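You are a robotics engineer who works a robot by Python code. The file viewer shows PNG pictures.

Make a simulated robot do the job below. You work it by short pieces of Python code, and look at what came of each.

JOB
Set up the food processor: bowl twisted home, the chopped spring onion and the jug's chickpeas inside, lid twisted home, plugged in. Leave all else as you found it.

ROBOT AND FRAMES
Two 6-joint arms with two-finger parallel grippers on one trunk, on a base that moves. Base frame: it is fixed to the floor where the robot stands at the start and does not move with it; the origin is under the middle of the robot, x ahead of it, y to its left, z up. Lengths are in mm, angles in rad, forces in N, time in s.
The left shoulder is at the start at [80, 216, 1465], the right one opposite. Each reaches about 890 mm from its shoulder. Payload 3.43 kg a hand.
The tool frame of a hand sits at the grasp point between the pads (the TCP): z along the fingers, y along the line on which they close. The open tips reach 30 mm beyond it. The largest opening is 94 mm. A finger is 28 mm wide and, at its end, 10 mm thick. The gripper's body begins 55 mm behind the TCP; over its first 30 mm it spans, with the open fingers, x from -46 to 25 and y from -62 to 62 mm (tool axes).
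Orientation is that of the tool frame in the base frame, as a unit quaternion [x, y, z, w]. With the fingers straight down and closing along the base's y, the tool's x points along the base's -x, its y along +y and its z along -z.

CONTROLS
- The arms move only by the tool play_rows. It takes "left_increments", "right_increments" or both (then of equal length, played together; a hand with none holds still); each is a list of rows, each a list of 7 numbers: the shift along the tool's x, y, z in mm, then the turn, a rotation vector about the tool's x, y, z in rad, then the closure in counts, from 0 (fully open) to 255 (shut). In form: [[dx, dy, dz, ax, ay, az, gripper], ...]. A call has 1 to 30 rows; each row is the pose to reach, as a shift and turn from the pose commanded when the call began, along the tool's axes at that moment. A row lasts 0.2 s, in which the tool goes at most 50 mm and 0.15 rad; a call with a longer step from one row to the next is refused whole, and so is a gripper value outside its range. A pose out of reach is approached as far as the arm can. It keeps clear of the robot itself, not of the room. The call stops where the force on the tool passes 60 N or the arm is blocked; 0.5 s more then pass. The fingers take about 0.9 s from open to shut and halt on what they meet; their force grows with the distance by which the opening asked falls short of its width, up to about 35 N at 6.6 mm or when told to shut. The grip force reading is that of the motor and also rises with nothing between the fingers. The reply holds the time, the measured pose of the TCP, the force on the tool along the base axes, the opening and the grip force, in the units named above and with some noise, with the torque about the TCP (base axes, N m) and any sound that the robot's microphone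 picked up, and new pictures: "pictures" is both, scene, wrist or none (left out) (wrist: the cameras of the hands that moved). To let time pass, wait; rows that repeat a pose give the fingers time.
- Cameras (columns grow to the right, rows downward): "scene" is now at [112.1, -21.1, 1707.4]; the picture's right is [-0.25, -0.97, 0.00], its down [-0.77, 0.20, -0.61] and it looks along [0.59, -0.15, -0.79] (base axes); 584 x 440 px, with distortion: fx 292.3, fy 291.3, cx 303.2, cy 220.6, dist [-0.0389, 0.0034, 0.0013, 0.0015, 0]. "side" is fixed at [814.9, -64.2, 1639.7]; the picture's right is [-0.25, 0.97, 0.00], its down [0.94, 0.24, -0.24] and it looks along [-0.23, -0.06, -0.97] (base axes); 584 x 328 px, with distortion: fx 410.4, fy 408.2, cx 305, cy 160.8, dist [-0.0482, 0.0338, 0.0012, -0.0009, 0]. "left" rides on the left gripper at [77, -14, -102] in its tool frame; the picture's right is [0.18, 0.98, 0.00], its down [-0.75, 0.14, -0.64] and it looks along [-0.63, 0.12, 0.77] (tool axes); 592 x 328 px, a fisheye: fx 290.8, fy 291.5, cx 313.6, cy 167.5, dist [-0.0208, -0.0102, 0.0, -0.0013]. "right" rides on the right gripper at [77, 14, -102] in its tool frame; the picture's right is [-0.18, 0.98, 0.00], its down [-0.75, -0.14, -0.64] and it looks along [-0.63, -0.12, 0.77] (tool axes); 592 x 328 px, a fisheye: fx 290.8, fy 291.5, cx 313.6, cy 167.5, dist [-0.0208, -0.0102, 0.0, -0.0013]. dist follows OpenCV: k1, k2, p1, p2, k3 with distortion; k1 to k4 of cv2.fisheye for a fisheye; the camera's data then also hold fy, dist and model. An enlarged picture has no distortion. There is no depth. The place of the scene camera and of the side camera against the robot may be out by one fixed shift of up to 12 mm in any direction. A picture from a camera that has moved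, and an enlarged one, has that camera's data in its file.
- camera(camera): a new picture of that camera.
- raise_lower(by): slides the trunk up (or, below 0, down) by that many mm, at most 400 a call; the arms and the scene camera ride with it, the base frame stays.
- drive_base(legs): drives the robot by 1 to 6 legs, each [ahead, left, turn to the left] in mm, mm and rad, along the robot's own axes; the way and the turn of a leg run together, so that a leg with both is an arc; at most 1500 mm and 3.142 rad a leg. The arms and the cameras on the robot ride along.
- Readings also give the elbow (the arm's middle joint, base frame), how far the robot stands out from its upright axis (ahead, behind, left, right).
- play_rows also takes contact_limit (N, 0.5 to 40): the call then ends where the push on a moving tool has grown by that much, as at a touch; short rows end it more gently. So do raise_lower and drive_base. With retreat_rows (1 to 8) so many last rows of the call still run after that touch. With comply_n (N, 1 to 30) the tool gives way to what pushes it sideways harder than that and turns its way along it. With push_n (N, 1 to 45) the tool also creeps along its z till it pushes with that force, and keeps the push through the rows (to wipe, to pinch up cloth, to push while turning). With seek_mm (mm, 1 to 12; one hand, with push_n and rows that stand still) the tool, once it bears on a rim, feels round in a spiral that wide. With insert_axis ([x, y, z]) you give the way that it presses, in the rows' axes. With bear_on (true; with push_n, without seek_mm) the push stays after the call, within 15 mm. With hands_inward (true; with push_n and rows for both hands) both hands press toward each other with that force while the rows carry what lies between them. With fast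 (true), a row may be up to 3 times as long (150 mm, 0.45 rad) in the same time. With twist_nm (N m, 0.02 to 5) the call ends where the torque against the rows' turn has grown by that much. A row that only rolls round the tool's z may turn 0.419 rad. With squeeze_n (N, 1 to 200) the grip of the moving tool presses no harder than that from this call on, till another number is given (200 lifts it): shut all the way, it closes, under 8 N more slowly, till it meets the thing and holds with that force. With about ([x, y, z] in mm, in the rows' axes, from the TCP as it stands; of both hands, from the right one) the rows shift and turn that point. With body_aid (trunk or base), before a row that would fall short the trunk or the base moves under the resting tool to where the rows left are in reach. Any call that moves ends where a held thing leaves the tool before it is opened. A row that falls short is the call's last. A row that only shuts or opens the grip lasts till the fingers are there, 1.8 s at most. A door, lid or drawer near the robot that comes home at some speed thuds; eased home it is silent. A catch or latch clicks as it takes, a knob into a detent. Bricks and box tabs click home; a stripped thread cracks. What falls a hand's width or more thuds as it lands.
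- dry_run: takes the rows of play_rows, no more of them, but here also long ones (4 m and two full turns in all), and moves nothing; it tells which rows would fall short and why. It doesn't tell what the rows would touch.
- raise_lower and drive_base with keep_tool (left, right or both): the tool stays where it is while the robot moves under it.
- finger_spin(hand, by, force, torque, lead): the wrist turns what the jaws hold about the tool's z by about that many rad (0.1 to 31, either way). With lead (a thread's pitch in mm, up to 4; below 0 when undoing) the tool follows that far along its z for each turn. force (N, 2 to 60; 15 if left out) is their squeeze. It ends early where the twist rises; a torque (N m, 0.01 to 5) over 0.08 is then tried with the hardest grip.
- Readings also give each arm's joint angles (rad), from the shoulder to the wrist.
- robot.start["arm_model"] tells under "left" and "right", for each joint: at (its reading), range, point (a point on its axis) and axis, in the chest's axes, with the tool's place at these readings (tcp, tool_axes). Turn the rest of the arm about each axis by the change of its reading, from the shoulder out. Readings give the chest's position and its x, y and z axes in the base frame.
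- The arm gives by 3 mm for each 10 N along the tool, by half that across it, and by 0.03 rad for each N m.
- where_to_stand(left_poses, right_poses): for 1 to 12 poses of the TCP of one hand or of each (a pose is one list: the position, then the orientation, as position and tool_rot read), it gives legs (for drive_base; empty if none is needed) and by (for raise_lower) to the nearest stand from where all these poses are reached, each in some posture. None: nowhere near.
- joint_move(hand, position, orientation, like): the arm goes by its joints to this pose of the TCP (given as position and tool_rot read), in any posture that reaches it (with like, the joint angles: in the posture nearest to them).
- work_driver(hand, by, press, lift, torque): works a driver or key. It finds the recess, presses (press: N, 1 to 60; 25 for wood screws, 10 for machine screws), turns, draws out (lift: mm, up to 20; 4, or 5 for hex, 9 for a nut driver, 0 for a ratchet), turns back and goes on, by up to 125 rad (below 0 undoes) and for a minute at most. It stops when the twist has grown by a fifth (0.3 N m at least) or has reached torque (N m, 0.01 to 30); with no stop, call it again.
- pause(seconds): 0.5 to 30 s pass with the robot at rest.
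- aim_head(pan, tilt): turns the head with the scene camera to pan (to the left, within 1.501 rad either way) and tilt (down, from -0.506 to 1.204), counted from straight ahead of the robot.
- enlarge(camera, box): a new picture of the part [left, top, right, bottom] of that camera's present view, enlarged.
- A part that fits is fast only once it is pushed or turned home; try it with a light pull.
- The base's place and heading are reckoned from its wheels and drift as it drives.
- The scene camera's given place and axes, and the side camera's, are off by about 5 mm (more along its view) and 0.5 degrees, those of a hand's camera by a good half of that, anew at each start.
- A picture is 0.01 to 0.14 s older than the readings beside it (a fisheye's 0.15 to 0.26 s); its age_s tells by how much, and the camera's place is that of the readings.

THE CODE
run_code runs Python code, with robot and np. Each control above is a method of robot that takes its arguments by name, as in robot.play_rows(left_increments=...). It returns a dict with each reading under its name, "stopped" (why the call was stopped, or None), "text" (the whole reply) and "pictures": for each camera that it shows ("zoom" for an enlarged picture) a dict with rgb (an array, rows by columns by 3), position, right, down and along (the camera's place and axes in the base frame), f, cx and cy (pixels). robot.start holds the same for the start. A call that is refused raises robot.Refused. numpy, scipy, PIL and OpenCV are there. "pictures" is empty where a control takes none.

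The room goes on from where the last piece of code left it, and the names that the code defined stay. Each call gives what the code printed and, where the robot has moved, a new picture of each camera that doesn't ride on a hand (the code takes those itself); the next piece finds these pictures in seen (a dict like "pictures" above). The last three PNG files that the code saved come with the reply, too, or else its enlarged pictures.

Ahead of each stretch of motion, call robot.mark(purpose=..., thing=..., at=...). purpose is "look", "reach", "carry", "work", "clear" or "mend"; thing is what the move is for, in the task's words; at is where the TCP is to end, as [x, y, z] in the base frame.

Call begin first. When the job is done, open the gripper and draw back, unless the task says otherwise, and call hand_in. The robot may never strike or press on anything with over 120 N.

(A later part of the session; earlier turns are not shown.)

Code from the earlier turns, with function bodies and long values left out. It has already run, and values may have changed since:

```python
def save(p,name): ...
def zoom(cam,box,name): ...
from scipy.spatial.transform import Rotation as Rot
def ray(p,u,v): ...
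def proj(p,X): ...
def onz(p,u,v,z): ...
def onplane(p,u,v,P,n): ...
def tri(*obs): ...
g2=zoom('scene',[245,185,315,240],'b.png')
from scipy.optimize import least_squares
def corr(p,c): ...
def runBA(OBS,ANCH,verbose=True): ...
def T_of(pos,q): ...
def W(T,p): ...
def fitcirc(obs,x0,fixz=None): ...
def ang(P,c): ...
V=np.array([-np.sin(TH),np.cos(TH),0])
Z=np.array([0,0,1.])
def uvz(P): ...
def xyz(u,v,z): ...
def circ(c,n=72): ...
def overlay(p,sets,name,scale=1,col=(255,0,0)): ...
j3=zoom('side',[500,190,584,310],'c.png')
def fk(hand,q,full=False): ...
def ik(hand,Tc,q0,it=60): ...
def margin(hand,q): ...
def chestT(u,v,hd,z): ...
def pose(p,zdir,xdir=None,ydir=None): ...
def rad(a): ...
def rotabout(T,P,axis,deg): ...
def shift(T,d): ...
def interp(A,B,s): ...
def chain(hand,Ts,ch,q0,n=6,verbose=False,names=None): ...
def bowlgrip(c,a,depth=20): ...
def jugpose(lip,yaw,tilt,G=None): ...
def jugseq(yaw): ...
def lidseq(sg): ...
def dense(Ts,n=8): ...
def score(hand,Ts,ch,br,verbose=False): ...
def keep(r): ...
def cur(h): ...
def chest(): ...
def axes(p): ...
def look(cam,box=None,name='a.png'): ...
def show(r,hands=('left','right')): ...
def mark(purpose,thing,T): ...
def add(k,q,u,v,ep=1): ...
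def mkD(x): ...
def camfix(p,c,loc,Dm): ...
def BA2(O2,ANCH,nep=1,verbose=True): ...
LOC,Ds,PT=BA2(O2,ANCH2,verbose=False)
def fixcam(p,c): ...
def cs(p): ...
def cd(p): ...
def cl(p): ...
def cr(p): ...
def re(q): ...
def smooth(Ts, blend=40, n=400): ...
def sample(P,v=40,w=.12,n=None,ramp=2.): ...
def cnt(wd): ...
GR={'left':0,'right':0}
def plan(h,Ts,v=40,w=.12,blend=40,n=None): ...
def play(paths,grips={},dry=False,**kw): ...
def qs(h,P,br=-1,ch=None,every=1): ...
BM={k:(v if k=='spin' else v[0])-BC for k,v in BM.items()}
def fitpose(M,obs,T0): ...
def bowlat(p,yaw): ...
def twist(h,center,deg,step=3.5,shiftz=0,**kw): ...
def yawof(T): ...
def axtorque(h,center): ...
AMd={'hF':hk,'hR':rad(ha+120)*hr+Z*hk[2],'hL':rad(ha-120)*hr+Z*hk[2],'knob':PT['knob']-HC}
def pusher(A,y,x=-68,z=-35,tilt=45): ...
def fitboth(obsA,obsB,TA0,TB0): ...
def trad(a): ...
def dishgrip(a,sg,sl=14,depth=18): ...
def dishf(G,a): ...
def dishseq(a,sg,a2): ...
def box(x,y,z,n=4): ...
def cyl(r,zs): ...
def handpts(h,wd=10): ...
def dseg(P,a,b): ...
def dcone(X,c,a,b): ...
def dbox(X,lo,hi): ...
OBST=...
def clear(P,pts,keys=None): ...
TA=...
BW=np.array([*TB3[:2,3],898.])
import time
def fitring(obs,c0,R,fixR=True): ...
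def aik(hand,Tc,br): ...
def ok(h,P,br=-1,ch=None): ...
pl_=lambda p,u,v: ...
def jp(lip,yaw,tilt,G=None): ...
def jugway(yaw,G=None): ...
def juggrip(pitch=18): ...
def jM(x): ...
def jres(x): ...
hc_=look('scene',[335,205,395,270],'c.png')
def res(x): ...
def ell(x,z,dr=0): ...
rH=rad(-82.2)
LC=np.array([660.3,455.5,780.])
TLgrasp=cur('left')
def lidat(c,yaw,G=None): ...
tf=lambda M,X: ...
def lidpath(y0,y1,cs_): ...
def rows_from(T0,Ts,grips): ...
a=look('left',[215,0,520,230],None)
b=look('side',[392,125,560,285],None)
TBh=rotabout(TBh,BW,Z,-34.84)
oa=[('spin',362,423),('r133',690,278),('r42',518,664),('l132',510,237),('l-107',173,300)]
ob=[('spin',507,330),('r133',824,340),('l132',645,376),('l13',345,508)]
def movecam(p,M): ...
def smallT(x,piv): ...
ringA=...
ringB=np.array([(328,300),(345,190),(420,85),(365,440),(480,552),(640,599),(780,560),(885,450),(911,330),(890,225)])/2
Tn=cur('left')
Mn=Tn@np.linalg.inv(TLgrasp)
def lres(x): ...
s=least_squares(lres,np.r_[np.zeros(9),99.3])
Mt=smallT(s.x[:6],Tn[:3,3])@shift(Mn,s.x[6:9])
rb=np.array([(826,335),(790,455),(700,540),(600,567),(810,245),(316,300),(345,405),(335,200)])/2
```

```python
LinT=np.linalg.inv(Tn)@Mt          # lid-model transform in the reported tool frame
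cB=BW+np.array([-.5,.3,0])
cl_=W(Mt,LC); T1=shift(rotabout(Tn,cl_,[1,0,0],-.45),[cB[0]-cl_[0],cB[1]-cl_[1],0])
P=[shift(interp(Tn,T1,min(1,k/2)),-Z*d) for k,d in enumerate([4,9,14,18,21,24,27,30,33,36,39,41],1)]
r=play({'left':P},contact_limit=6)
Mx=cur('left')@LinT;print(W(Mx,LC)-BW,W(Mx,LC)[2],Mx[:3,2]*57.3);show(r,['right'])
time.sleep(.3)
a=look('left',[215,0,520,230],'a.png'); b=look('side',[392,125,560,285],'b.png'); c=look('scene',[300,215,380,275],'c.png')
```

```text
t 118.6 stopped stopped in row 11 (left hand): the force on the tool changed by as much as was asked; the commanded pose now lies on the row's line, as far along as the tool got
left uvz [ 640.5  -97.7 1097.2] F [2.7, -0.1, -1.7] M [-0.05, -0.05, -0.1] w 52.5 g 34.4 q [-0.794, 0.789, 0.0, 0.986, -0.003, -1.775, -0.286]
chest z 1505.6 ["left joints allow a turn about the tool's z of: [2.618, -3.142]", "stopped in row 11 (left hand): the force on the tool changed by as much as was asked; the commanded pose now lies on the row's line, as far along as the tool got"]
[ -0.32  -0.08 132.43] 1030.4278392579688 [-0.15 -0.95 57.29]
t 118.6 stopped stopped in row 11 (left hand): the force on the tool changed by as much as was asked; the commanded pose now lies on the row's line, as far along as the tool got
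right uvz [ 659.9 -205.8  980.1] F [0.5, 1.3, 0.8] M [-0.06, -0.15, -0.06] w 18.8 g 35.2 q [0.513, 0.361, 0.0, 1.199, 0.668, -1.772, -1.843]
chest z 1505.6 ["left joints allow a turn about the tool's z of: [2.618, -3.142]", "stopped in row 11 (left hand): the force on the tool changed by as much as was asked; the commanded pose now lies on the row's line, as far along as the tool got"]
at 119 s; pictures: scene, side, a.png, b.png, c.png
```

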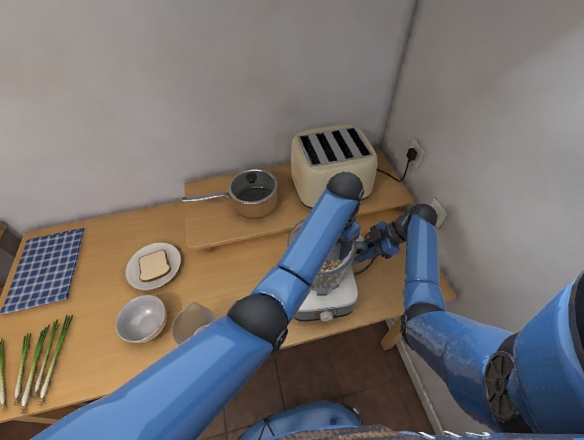

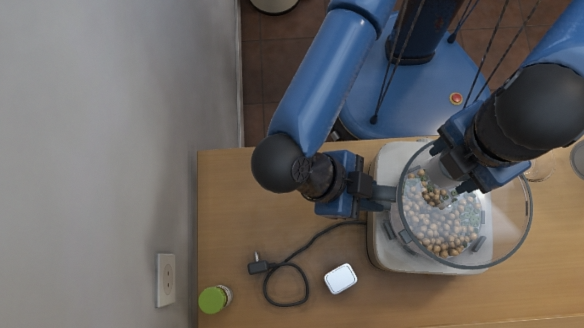

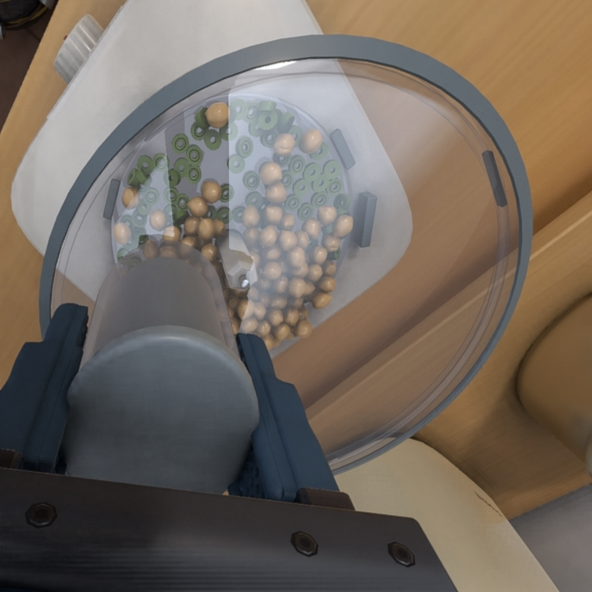

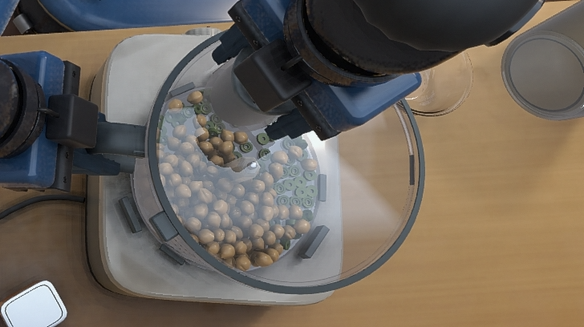

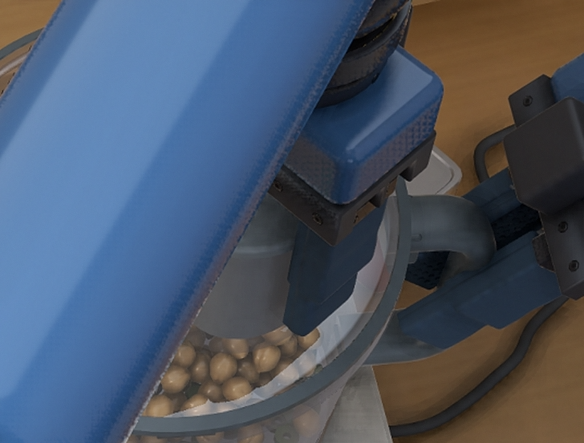

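```python
def twist2(h,center,degs,**kw):
    T=cur(h); Ti=np.linalg.inv(T); ab=W(Ti,center); ax=Ti[:3,:3]@Z
    rows=[[0,0,0,*(ax*np.radians(d)).round(5).tolist(),GR[h]] for d in degs]
    r=keep(robot.play_rows(**{h+'_increments':rows},about=ab.round(2).tolist(),pictures='none',**kw)); show(r); return r
cen=W(cur('left')@LinT,LC)*[1,1,0]+Z*cur('left')[2,3]+[.3,0,0]; Tb=cur('left')
mark('work','lid',rotabout(Tb,cen,Z,-37))
degs=-np.r_[1.5,4.5,8,12,16,20,24,27,29.5,31.5,33.5,35.5,37.5,39.5,41.5]
r=twist2('left',cen,degs,push_n=5,twist_nm=1.0)
print('turned',yawof(cur('left')@np.linalg.inv(Tb)),'torque',axtorque('left',cen),W(cur('left')@LinT,LC)-BW)
time.sleep(.3)
a=look('left',[215,0,520,230],'a.png'); b=look('side',[362,125,560,285],'b.png'); c=look('scene',[300,215,380,275],'c.png')
```

```text
t 121.1 stopped stopped in row 10 (left hand): the torque grew by the amount asked; the commanded pose is now the measured one
left uvz [ 634.8  -75.  1097.2] F [2.8, -0.9, -0.8] M [-0.12, -0.01, -0.38] w 52.5 g 35.1 q [-0.77, 0.707, 0.0, 1.14, 0.012, -1.833, -0.78]
right uvz [ 659.3 -206.4  980.3] F [0.9, -2.0, 0.3] M [-0.05, 0.0, -0.04] w 18.8 g 34.9 q [0.515, 0.358, 0.0, 1.206, 0.668, -1.772, -1.841]
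chest z 1505.1 ["left joints allow a turn about the tool's z of: [2.094, -3.665]", 'stopped in row 10 (left hand): the torque grew by the amount asked; the commanded pose is now the measured one']
turned [ -1.14  -0.6  -27.04] torque [-0.1  -0.05 -0.28] [  1.76  -1.41 132.28]
at 121 s; pictures: scene, side, a.png, b.png, c.png
```

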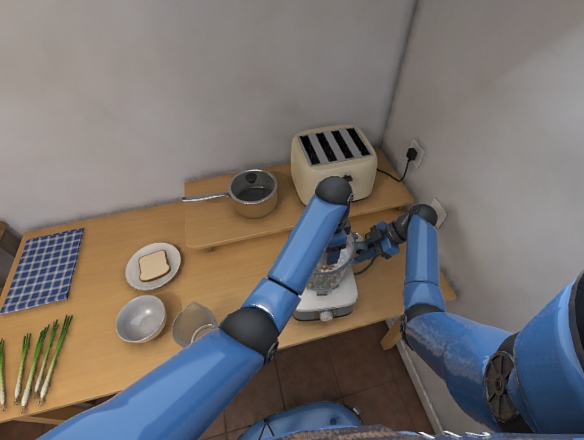

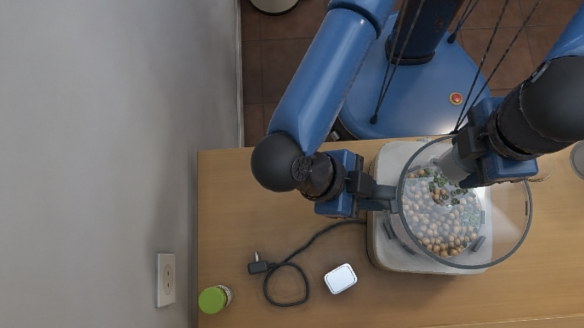

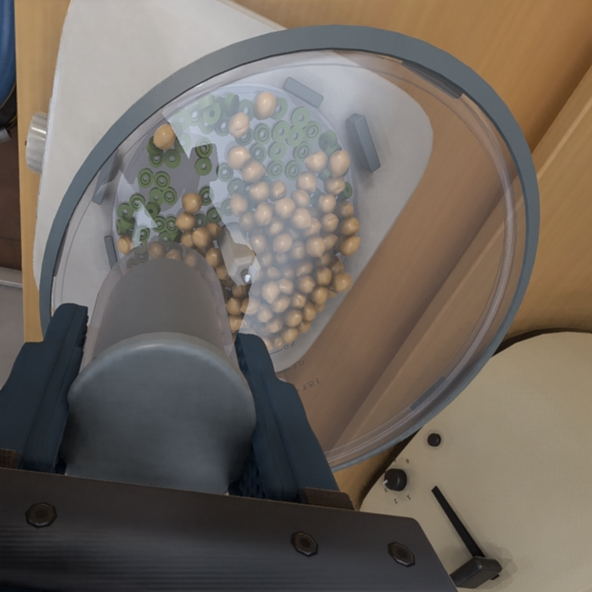

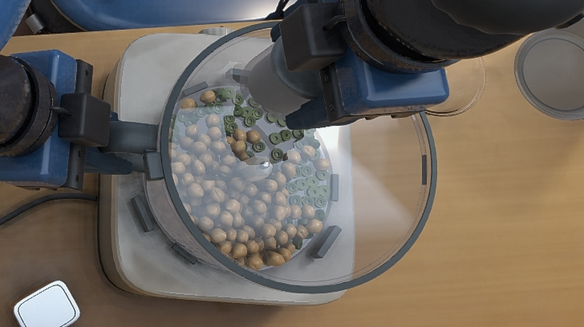

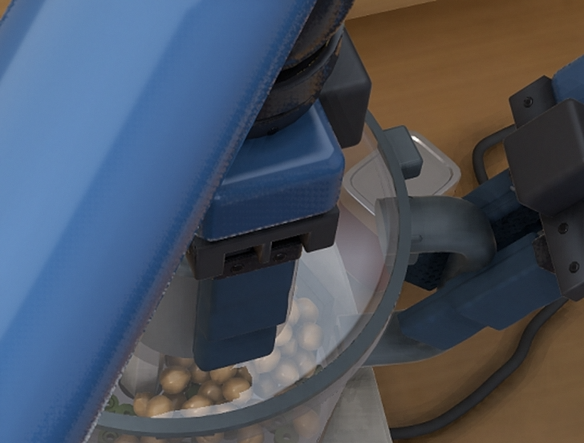

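```python
cen=BW*[1,1,0]+Z*cur('left')[2,3]; Tb2=cur('left')
r=twist2('left',cen,-np.arange(1,6.1,1),push_n=5,twist_nm=1.9)
print('turned',yawof(cur('left')@np.linalg.inv(Tb)),'torque',axtorque('left',cen),axtorque('right',cen),W(cur('left')@LinT,LC)-BW)
time.sleep(.3)
a=look('left',[215,0,520,230],'a.png'); b=look('side',[362,125,560,285],'b.png'); c=look('scene',[300,215,380,275],'c.png')
```

```text
t 123.0 stopped None
left uvz [ 635.   -73.4 1097.6] F [6.4, -8.5, 1.2] M [-0.22, 0.17, 1.38] w 52.9 g 35.1 q [-0.764, 0.7, 0.0, 1.15, 0.017, -1.834, -0.829]
right uvz [ 657.1 -205.7  981.5] F [-4.8, -0.1, 0.3] M [0.0, 0.07, -0.21] w 18.8 g 34.7 q [0.513, 0.353, 0.0, 1.211, 0.67, -1.772, -1.834]
chest z 1504.1 ["left joints allow a turn about the tool's z of: [2.094, -3.84]"]
turned [ -1.29  -0.66 -29.58] torque [-0.24  0.23  1.89] [-0.05  0.62 -0.87] [  2.28  -2.14 132.68]
at 123 s; pictures: scene, side, a.png, b.png, c.png
```

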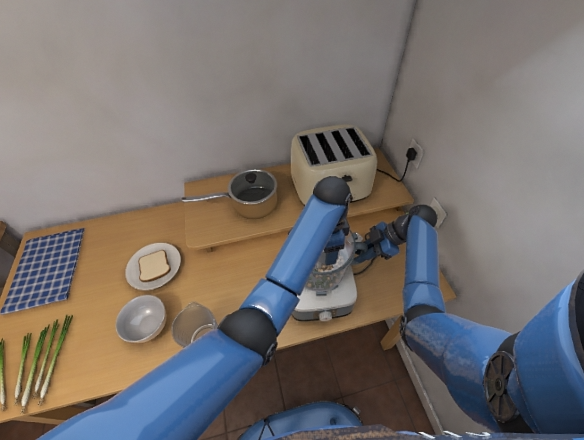

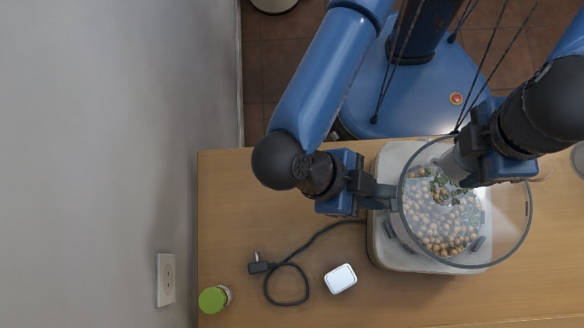

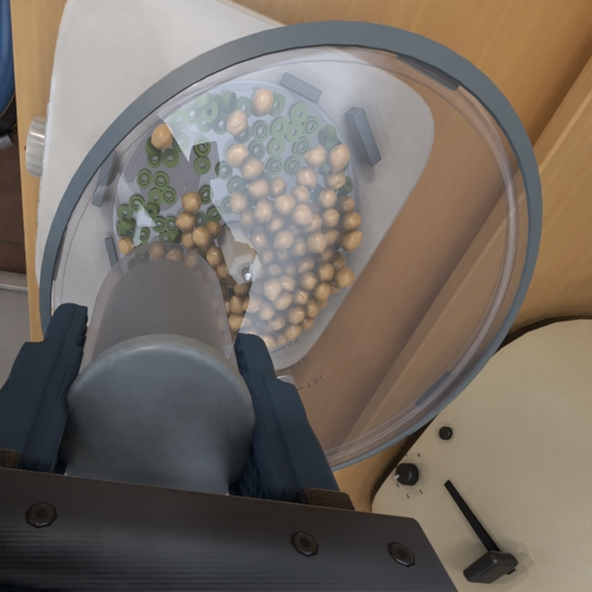

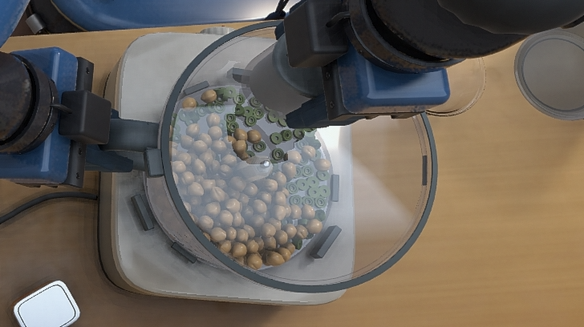

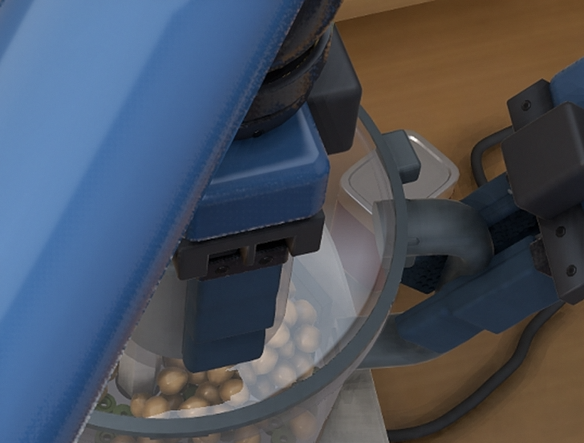

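```python
b=look('side',[362,170,440,225],'b.png'); c=look('scene',[340,222,376,262],'c.png'); d=look('right',[230,120,400,260],'a.png')
```

```text
at 123 s; pictures: b.png, c.png, a.png
```

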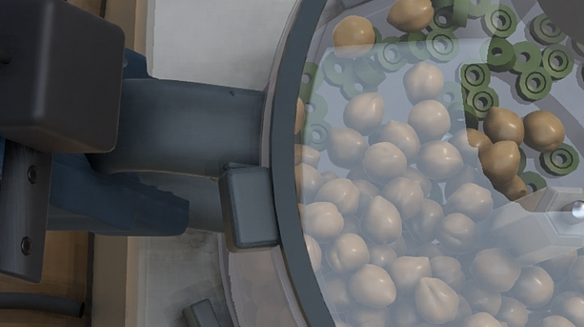

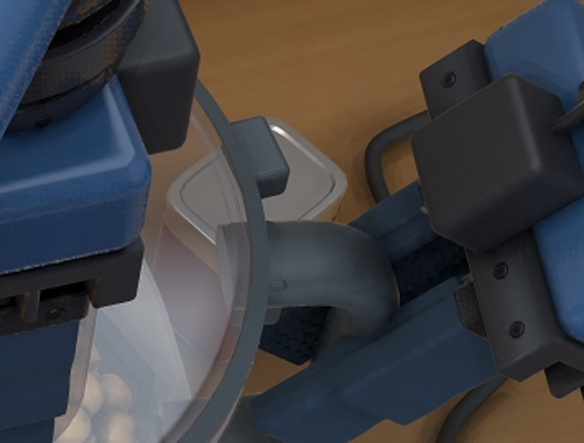

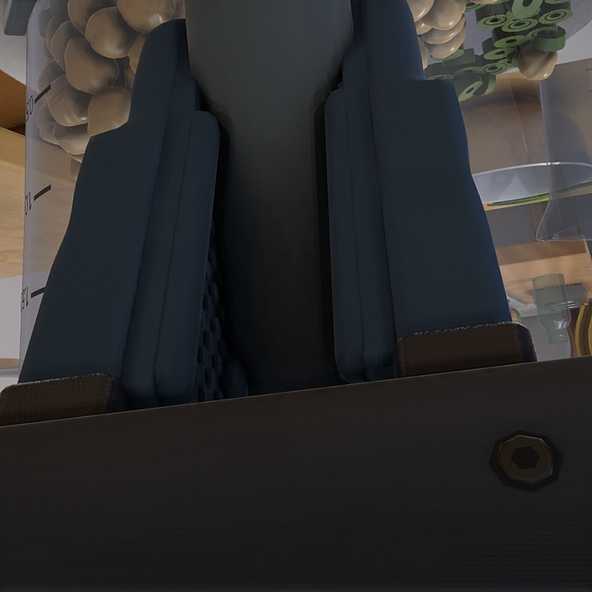

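```python
P,e=tri((b,252,207),(c,256,147));print('tab',ang(P,BW),P[2],e,'ridge',ang(onz(b,232,93,1024),BW))
Tc=cur('left'); cen=BW*[1,1,0]+Z*Tc[2,3]
r=twist2('left',cen,[1.5,3.2,3.2])
print(axtorque('left',cen))
T0=cur('left')
r=play({'left':[shift(T0,Z*d) for d in(1,2,3,4,5,6,7,8)]},contact_limit=10)
print(cur('left')[:3,3]-T0[:3,3])
a=look('left',[215,0,520,230],'a.png'); b=look('side',[362,125,560,285],'b.png')
```

```text
tab (-71.3, 103.6) 1042.2486787128173 [0.31 0.31] ridge (-88.8, 105.9)
t 123.7 stopped None
left uvz [ 635.   -73.7 1097.6] F [1.9, -1.7, 4.4] M [-0.34, 0.06, -0.15] w 52.9 g 35.3 q [-0.766, 0.702, 0.0, 1.145, 0.017, -1.833, -0.826]
right uvz [ 657.5 -205.8  981.4] F [-2.3, -2.7, -0.2] M [0.01, 0.02, -0.17] w 18.8 g 35.0 q [0.515, 0.356, 0.0, 1.206, 0.67, -1.772, -1.84]
chest z 1504.8 ["left joints allow a turn about the tool's z of: [2.094, -3.665]"]
[-0.42  0.26 -0.04]
t 125.9 stopped stopped in row 8 (left hand): the force on the tool changed by as much as was asked; the commanded pose now lies on the row's line, as far along as the tool got
left uvz [ 635.1  -73.9 1097.6] F [1.1, -1.5, -1.6] M [0.05, -0.04, -0.02] w 52.9 g 35.1 q [-0.766, 0.7, 0.0, 1.15, 0.016, -1.834, -0.82]
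chest z 1503.7 ["left joints allow a turn about the tool's z of: [2.094, -3.665]", "stopped in row 8 (left hand): the force on the tool changed by as much as was asked; the commanded pose now lies on the row's line, as far along as the tool got"]
[ 0.1 -0.2  0. ]
at 126 s; pictures: scene, side, a.png, b.png
```

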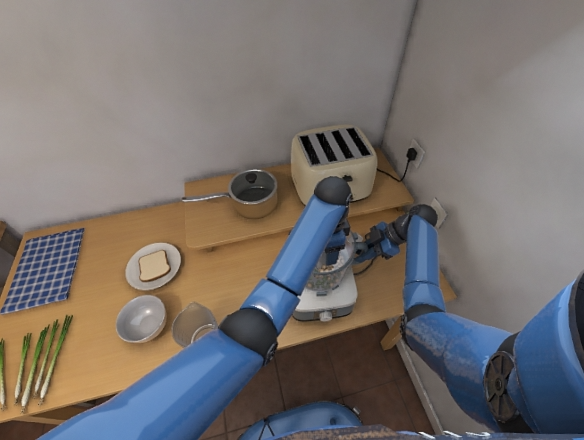

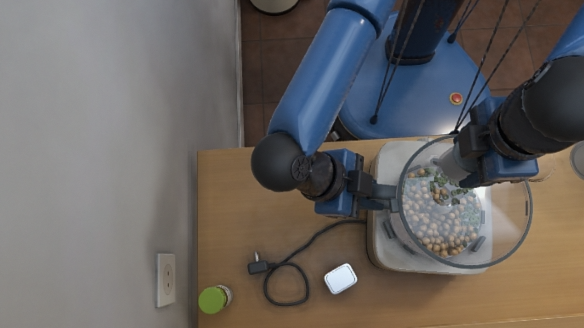

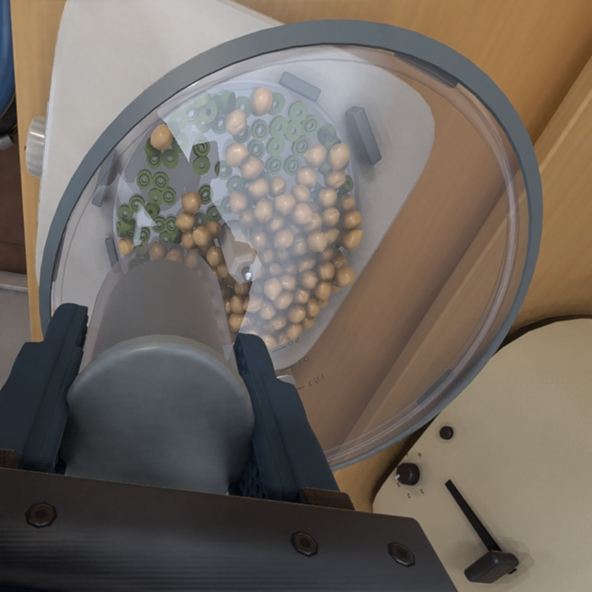

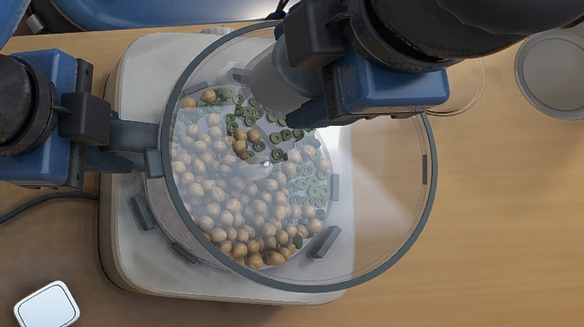

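```python
pb=look('side',[222,238,320,293],'a.png'); pc=look('scene',[370,222,418,262],'b.png'); cb=look('side',[200,200,390,328],'c.png')
```

```text
at 126 s; pictures: a.png, b.png, c.png
```

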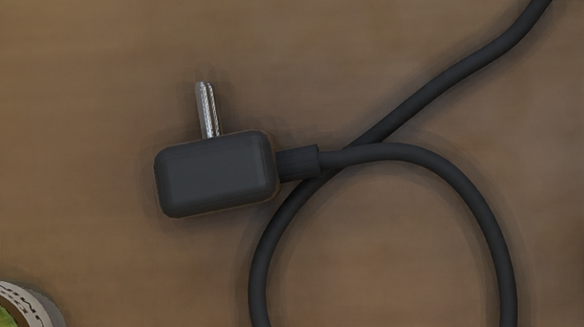

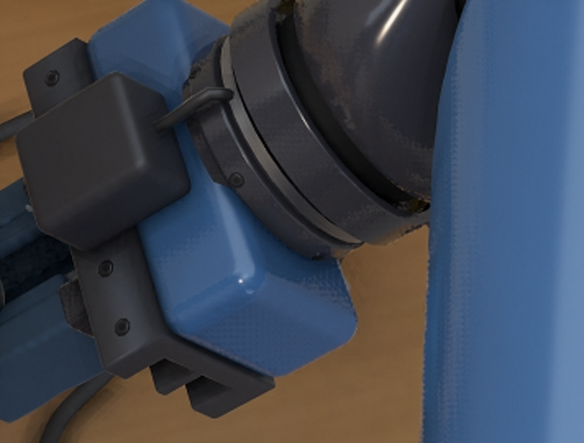

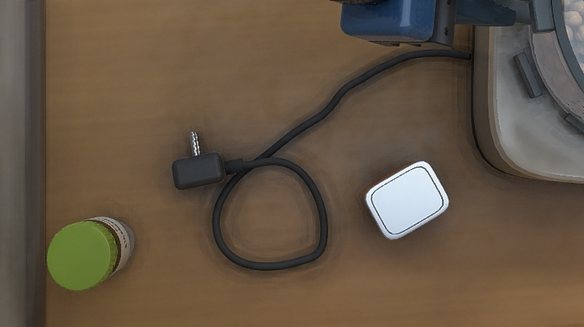

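```python
ZP=799.
c0=onz(pb,216,175,ZP+8); tipu=onz(pb,202,82,ZP+9.5); root=onz(pb,211,135,ZP+9.5); rel=onz(pb,318,160,ZP)
print(uvz(c0),uvz(tipu),uvz(root),uvz(rel))
e1=onz(pb,170,218,ZP+5);e2=onz(pb,270,200,ZP+5);print('c dir',np.degrees(np.arctan2(*uvz(e2-e1)[[1,0]])),'p dir',np.degrees(np.arctan2(*uvz(tipu-root)[[1,0]])))
cord=[(470,56),(420,54),(380,68),(345,90),(328,112),(290,137),(240,172),(218,205),(220,245),(250,265),(295,263),(323,245),(318,205),(300,172),(270,161),(245,165)]
CP=np.array([onz(cb,u,v,785) for u,v in cord]);print('cord',np.linalg.norm(np.diff(CP,axis=0),axis=1).sum(),[uvz(p).round()[:2].tolist() for p in CP[::3]])
def plugT(c,pa):  # axes: x=p (pins), y=c (cord), z=s
    p=trad(pa); return pose(c,-Z,xdir=p)
def plugwire(hp=11,hc=19,hs=19):
    E=[]
    t=np.linspace(-1,1,12)
    for sx in(-1,1):
        for sy in(-1,1):
            E+=[np.stack([t*hp,0*t+sx*hc,0*t+sy*hs],1),np.stack([0*t+sx*hp,t*hc,0*t+sy*hs],1),np.stack([0*t+sx*hp,0*t+sy*hc,t*hs],1)]
    for sy in(-1,1): E.append(np.stack([np.linspace(11,30,8),np.zeros(8),np.zeros(8)+sy*9.5],1))
    E.append(np.stack([np.zeros(6),np.linspace(19,33,6),np.zeros(6)],1))
    return np.concatenate(E)
PW=plugwire()
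PLG=plugT([*c0[:2],ZP],188.5);print(uvz(PLG[:3,1]))
overlay(pb,[tf(PLG,PW)],'a.png',1.5);overlay(hc_,[tf(PLG,PW)],'b.png',1.5)
overlay(cs(g2),[tf(plugT(xyz(778.5,-383.5,ZP),181.5),PW)],'c.png',1.5)
```

```text
[ 761.47 -400.36  807.  ] [ 731.13 -403.68  808.5 ] [ 748.5  -401.35  808.5 ] [ 758.93 -366.95  799.  ]
c dir 96.06720804571741 p dir -172.34739983730447
cord 467.5482353177323 [[685.0, -179.0], [706.0, -282.0], [764.0, -370.0], [834.0, -366.0], [793.0, -310.0], [759.0, -366.0]]
[-0.15  0.99  0.  ]
at 126 s; pictures: a.png, b.png, c.png
```

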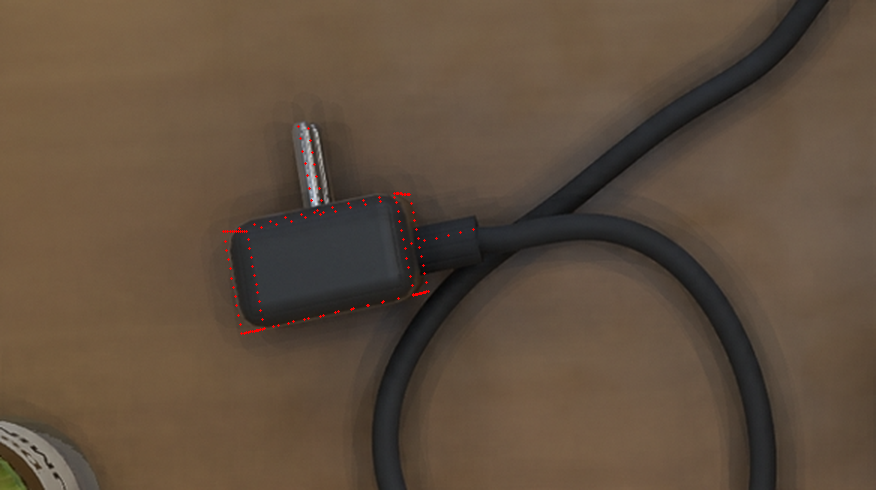

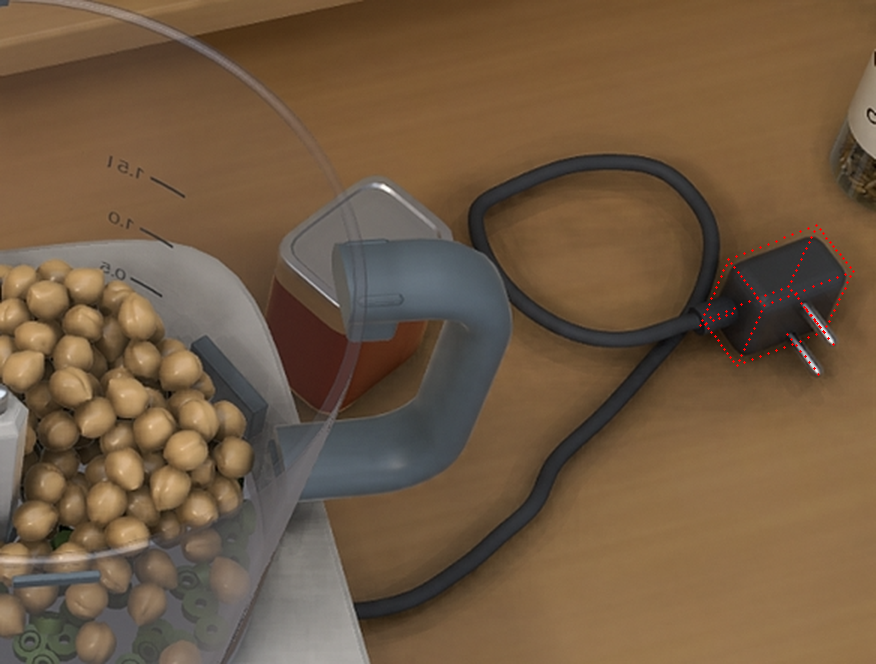

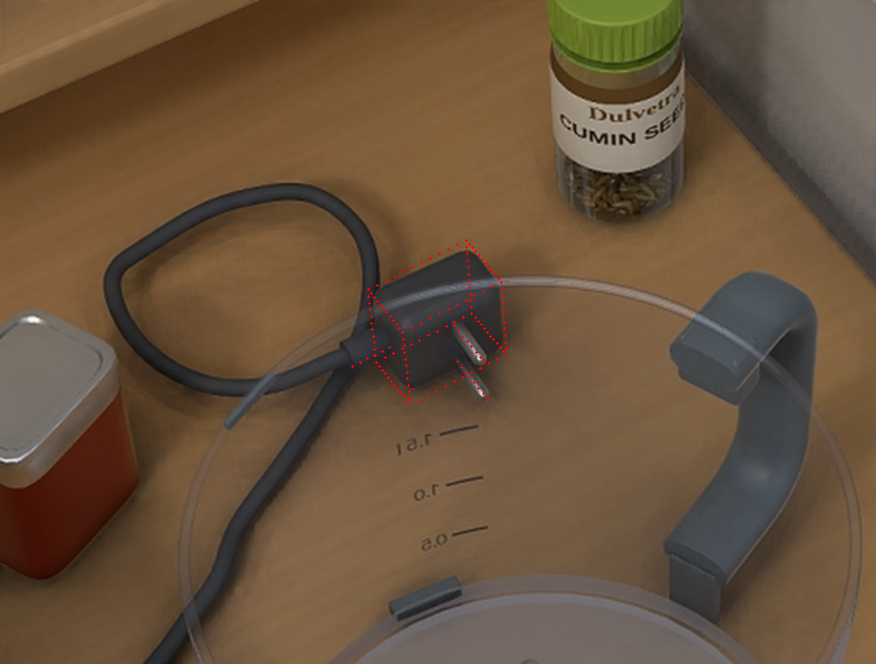

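```python
PLG=plugT([*c0[:2],ZP],187.5)
G1=pose(W(PLG,[0,-19,0])*[1,1,0]+Z*818,-Z,xdir=-PLG[:3,1])
DZ=255
Tl=cur('left');Tr=cur('right')
parkL=pose(xyz(400,470,1010),-Z,xdir=trad(150))
l1=shift(Tl,Tl[:3,0]*70+Z*15)
l2=rotabout(interp(l1,parkL,.5),Tl[:3,3],V,-8); l2[:3,3]=xyz(540,230,1075)
PL=[Tl,Tl,Tl]+sample(smooth([Tl,l1,l2,parkL],[30,80]),45,.12)
A1_=shift(G1,Z*(DZ+62))
r1_=shift(Tr,-Tr[:3,2]*55+rH*10)
PR=[Tr,Tr]+sample(smooth([Tr,r1_,A1_],25),35,.1)
OBST['lid']=lambda X:dcone(X,BW,(0,1047),(101,1047))
OBST['cumin']=lambda X:dcone(X,PT['cumin'],(23,780),(23,884))
g=ok('left',PL)&ok('right',PR)
print(clear(PL[5:],handpts('left',76),['lid','jug','table']),clear(PR[4:],handpts('right',40),['lid','bowl','hdl','wall','toaster']))
print('descent',clear([shift(parkL,-Z*d) for d in range(0,400,20)],handpts('left',76),['jug','table']),clear([shift(A1_,-Z*d) for d in range(0,DZ+63,10)],handpts('right',36),['hdl','wall','toaster','shelf','cumin']))
chP=shift(chest(),-Z*DZ); qs('right',[shift(G1,Z*62),G1],ch=chP)
rr=play({'left':PL,'right':PR},dry=True)
```

```text
left rows 19 margin -0.044 over 0
right rows 14 margin 0.07 over 0
{'lid': (30, 1), 'jug': (93, 9), 'table': (211, 13)} {'lid': (65, 0), 'bowl': (61, 0), 'hdl': (18, 0), 'wall': (26, 9), 'toaster': (148, 9)}
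descent {'jug': (120, 10), 'table': (51, 15)} {'hdl': (170, 17), 'wall': (26, 0), 'toaster': (126, 11), 'shelf': (63, 31), 'cumin': (15, 31)}
[ 764. -419.  880.] [ 0.53  0.94  0.    0.81 -0.   -1.75 -2.23] 0 0.26
[ 764. -419.  818.] [ 0.53  0.96  0.    0.58 -0.   -1.54 -2.23] 0 0.47
dry 19 left hand would fall short: row 7, 8, 9, 10, 11, 12, 13, 14, 17, 18, 19 (row 7: joint 5 at its end (1 is at the shoulder); short by 23.0 mm and 0.052 rad; no clear posture reaches the last pose from here; it does with the base 0.0 mm ahead and 100.0 to the left; it does with the tool turned by [0.436, 0.297, 0.0] rad about the base axes; with body_aid the robot looks for a place from which the rows are in reach)
at 126 s; pictures: scene, side
```

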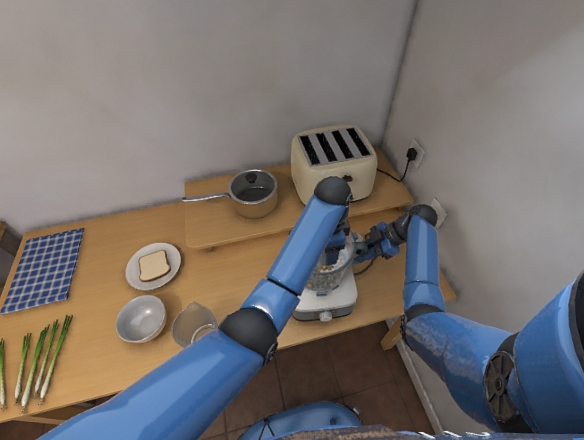

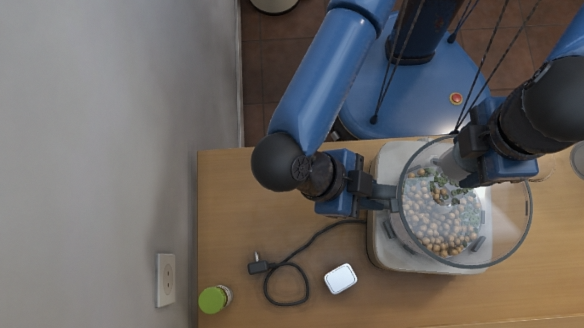

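```python
parkL=pose(xyz(700,175,1270),-Z*np.cos(.8)+trad(-15)*np.sin(.8),xdir=trad(110))
l1=shift(rotabout(Tl,Tl[:3,3],trad(45),-6),Tl[:3,0]*65+Z*22)
PL=[Tl,Tl,Tl]+sample(smooth([Tl,l1,parkL],35),40,.12)
g=ok('left',PL)&ok('right',PR);qs('left',PL[3:],every=2)
print(clear(PL[5:],handpts('left',76),['lid','jug','table']))
print('descent',clear([shift(parkL,-Z*d) for d in range(0,380,20)],handpts('left',76),['jug','table','bowl','lid','base','shelf']))
q_,_=aik('left',np.linalg.inv(chest())@parkL,-1);print('elbow',uvz(W(chest(),fk('left',q_,True)[1][3])))
tubeW=tf(cur('left'),ell([0,0,0,90,27,35],-19))
print('tube gap',[round(float(min(np.linalg.norm((tf(T,box((-14,14),(38,48),(-30,30)))[:,None]-tubeW[None])[:,:,:2],axis=2).min(),np.linalg.norm((tf(T,box((-14,14),(-48,-38),(-30,30)))[:,None]-tubeW[None])[:,:,:2],axis=2).min())),0) for T in PL[3:9]])
rr=play({'left':PL,'right':PR},dry=True)
```

```text
left rows 13 margin 0.075 over 0
right rows 14 margin 0.07 over 0
[ 635.  -65. 1101.] [-0.75  0.68  0.    1.2   0.02 -1.85 -0.83] 0 0.16
[ 641.   -2. 1126.] [-0.66  0.52  0.    1.56  0.01 -1.93 -0.91] 0 0.08
[ 660.   58. 1174.] [-0.57  0.42  0.    1.86 -0.05 -1.92 -0.97] 0 0.09
[ 680.  117. 1222.] [-0.47  0.36  0.    2.07 -0.08 -1.85 -1.02] 0 0.15
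[ 697.  168. 1264.] [-0.36  0.32  0.    2.21 -0.06 -1.76 -1.06] 0 0.25
{'lid': (45, 0), 'jug': (285, 3), 'table': (309, 0)}
descent {'jug': (3, 18), 'table': (73, 18), 'bowl': (114, 14), 'lid': (110, 14), 'base': (98, 17), 'shelf': (129, 18)}
elbow [ 360.75  284.1  1171.41]
tube gap [11.0, 14.0, 30.0, 50.0, 75.0, 101.0]
dry 14 every row is in reach
at 126 s; pictures: scene, side
```

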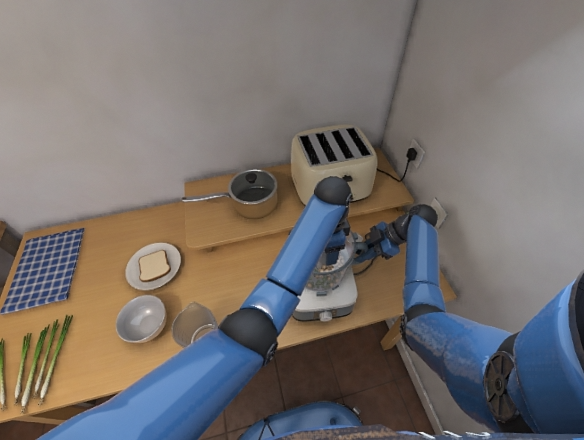

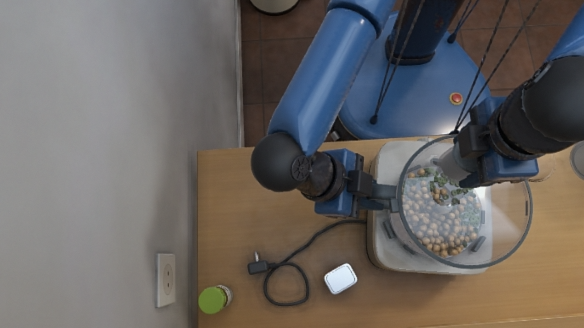

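```python
parkL=pose(xyz(715,160,1345),-Z*np.cos(.95)+trad(-18)*np.sin(.95),xdir=trad(110))
PL=[Tl,Tl,Tl]+sample(smooth([Tl,l1,parkL],35),42,.12)
g=ok('left',PL)&ok('right',PR)
cd_=clear([shift(parkL,-Z*d) for d in range(0,380,20)],handpts('left',76),['jug','table','bowl','lid','base','shelf']);print(cd_)
rr=play({'left':PL,'right':PR},dry=True)
if g and 'every row' in rr['text'] and cd_['jug'][0]>40:
    mark('clear','lid',parkL)
    r=play({'left':PL,'right':PR},{'left':[cnt(64),cnt(74),cnt(78)],'right':[cnt(32),cnt(38)]})
    mark('reach','plug',G1)
    r=keep(robot.raise_lower(by=-DZ));show(r)
    time.sleep(.3)
    a=look('right',[200,20,460,230],None); overlay(a,[tf(PLG,PW)],'a.png',1.4); c=look('scene',[265,150,395,290],'c.png')
```

```text
left rows 14 margin 0.066 over 0
right rows 14 margin 0.07 over 0
{'jug': (54, 18), 'table': (147, 18), 'bowl': (104, 13), 'lid': (99, 17), 'base': (91, 18), 'shelf': (159, 18)}
dry 14 every row is in reach
t 130.9 stopped None
left uvz [ 709.8  161.8 1345.1] F [-0.3, 0.1, 0.0] M [-0.01, -0.03, 0.02] w 77.9 g 0.1 q [-0.351, 0.436, 0.0, 2.276, -0.044, -1.765, -1.129]
right uvz [ 762.8 -417.5 1137.4] F [0.2, -0.2, -0.2] M [-0.03, -0.02, 0.02] w 37.7 g 0.1 q [0.527, 0.939, 0.0, 0.817, 0.0, -1.759, -2.236]
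chest z 1504.4 ["left joints allow a turn about the tool's z of: [1.745, -4.014]", "right joints allow a turn about the tool's z of: [5.236, -0.698]"]
t 134.5 stopped None
left uvz [ 710.4  161.2 1091.2] F [-0.4, -0.5, -0.4] M [-0.03, 0.01, 0.01] w 77.9 g 0.1 q [-0.351, 0.435, 0.0, 2.272, -0.044, -1.759, -1.129]
right uvz [ 763.  -418.   882.4] F [-0.8, -0.1, -0.1] M [0.01, 0.01, 0.0] w 37.7 g 0.0 q [0.527, 0.939, 0.0, 0.813, 0.0, -1.754, -2.236]
chest z 1252.2 []
at 134 s; pictures: scene, side, a.png, c.png
```

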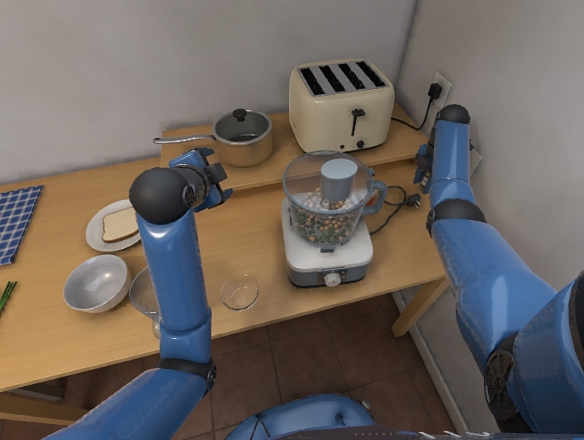

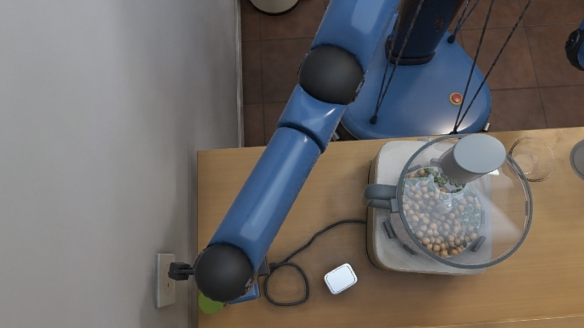

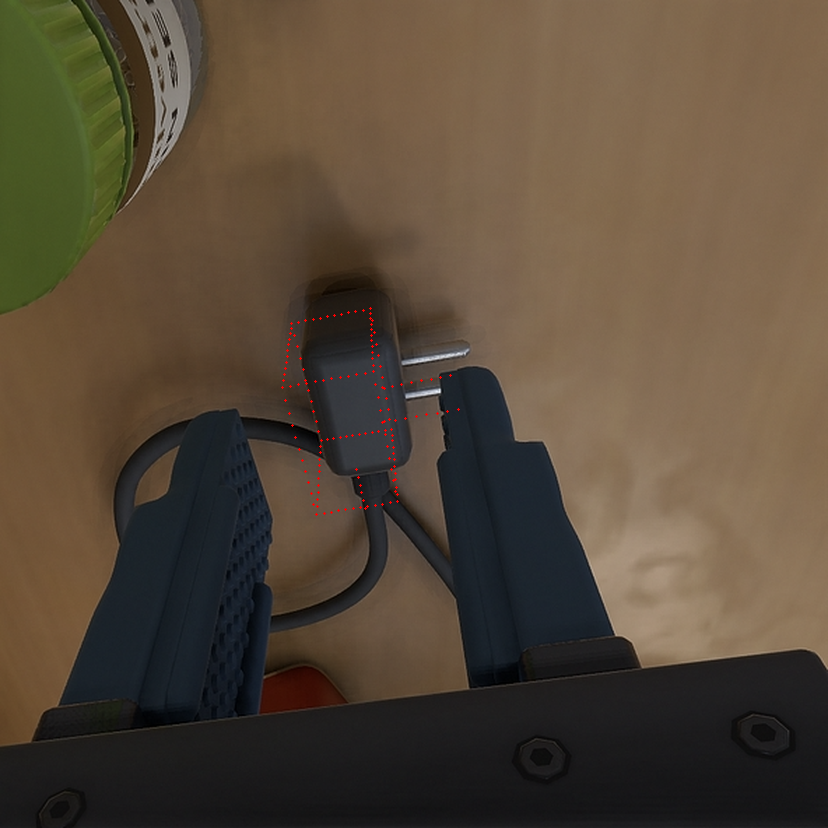

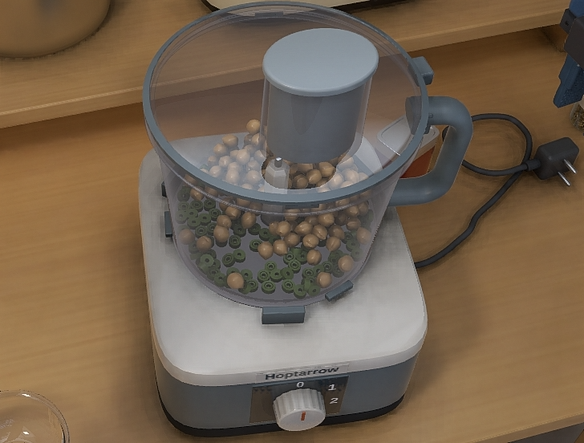

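```python
def fitplug(obs,T0,flat=True):
    def mk(x):
        return smallT(np.r_[x[0],x[1],0,0,0,x[2]] if flat else x,T0[:3,3])@T0
    def res(x): return np.concatenate([proj(p,W(mk(x),m))[0]-np.array(uv) for p,m,uv in obs])
    s=least_squares(res,np.zeros(3 if flat else 6));print(s.x,s.fun.round(1));return mk(s.x)
k=1.4
PLG2=fitplug([(a,[29.5,0,9.5],(468/k,348/k)),(a,[11,0,9.5],(401/k,360/k)),(a,[11,0,-9.5],(405/k,395/k)),(a,[0,0,-19],(358/k,410/k))],PLG)
w_=look('right',None,None)
cj=[circ([*PT['cumin'][:2],z,22],60) for z in(781,870,883)]
overlay(a,[tf(PLG2,PW)]+cj,'a.png',1.4);overlay(w_,cj+[[PT['sh1'],PT['sh2']],[xyz(880,v,882) for v in range(-520,-100,10)],[xyz(u,-526,779) for u in range(510,880,10)]],'b.png',2)
overlay(c,[tf(PLG,PW)],'c.png',1.6)
```

```text
[ -1.7  -10.39  -4.2 ] [ 0.1  1.8 -0.9 -1.5 -1.1 -3.   1.8  2.7]
at 134 s; pictures: a.png, b.png, c.png
```

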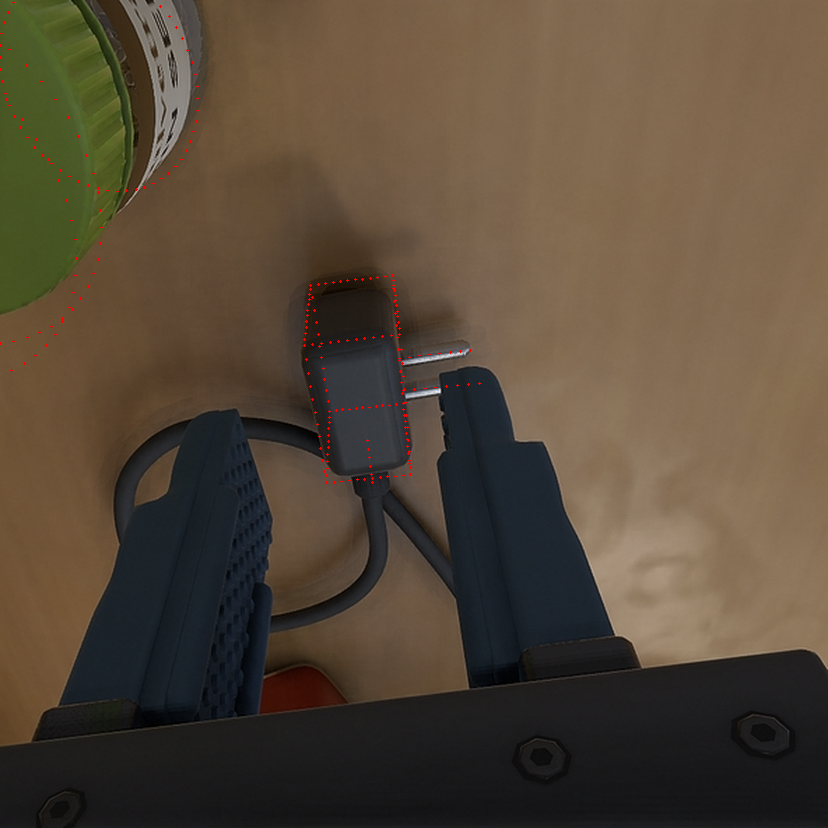

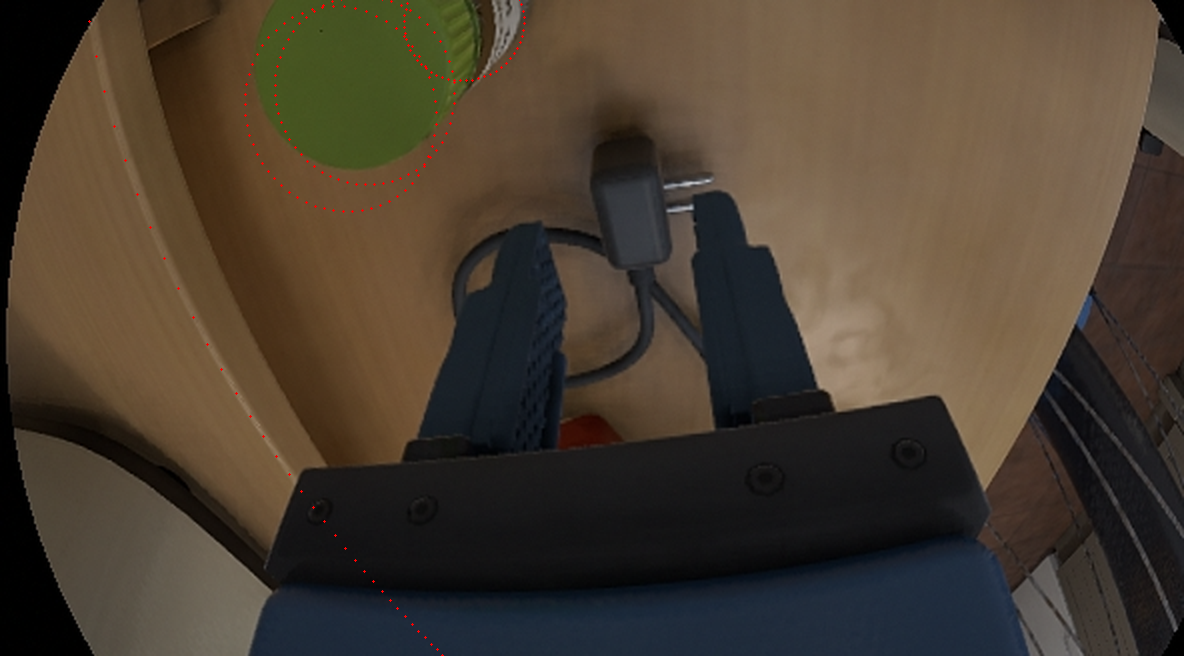

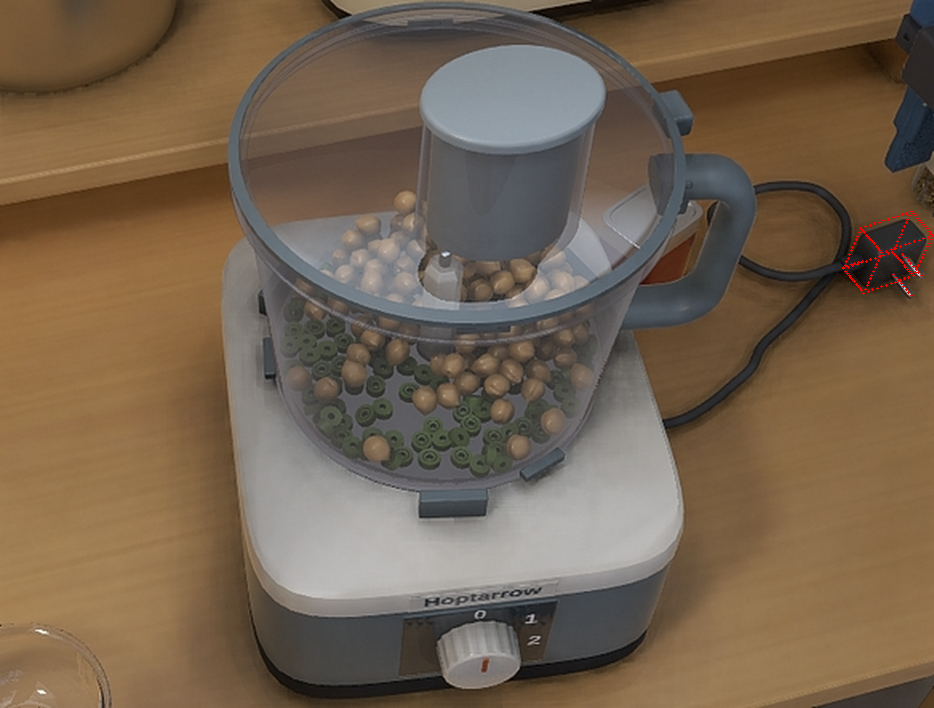

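```python
OFF=PLG2[:3,3]-PLG[:3,3]; print(uvz(OFF))
PLG2=plugT(PLG2[:3,3],185)
G1=pose(W(PLG2,[0,-19.5,0])*[1,1,0]+Z*819,-Z,xdir=-PLG2[:3,1])
P=plan('right',[shift(G1,Z*35),G1],v=20,blend=15)
print(ok('right',P),clear([shift(T,-OFF) for T in P],handpts('right',36),['cumin','wall','shelf']))
r=play({'right':P},contact_limit=6)
time.sleep(.3)
a=look('right',[200,60,460,250],None); overlay(a,[tf(PLG2,PW)],'a.png',1.4)
print((np.linalg.inv(G1)@cur('right'))[:3,3])
```

```text
[-4.88 -9.33  0.  ]
right rows 6 margin 0.271 over 0
True {'cumin': (12, 4), 'wall': (26, 3), 'shelf': (64, 4)}
t 137.8 stopped None
right uvz [ 758.4 -430.8  818.7] F [1.4, 0.1, 2.0] M [0.04, -0.01, 0.02] w 37.7 g 0.7 q [0.548, 0.958, 0.0, 0.574, 0.005, -1.529, -2.21]
chest z 1252.2 ["right joints allow a turn about the tool's z of: [5.061, -0.698]"]
[1.74 0.02 0.3 ]
at 138 s; pictures: scene, side, a.png
```

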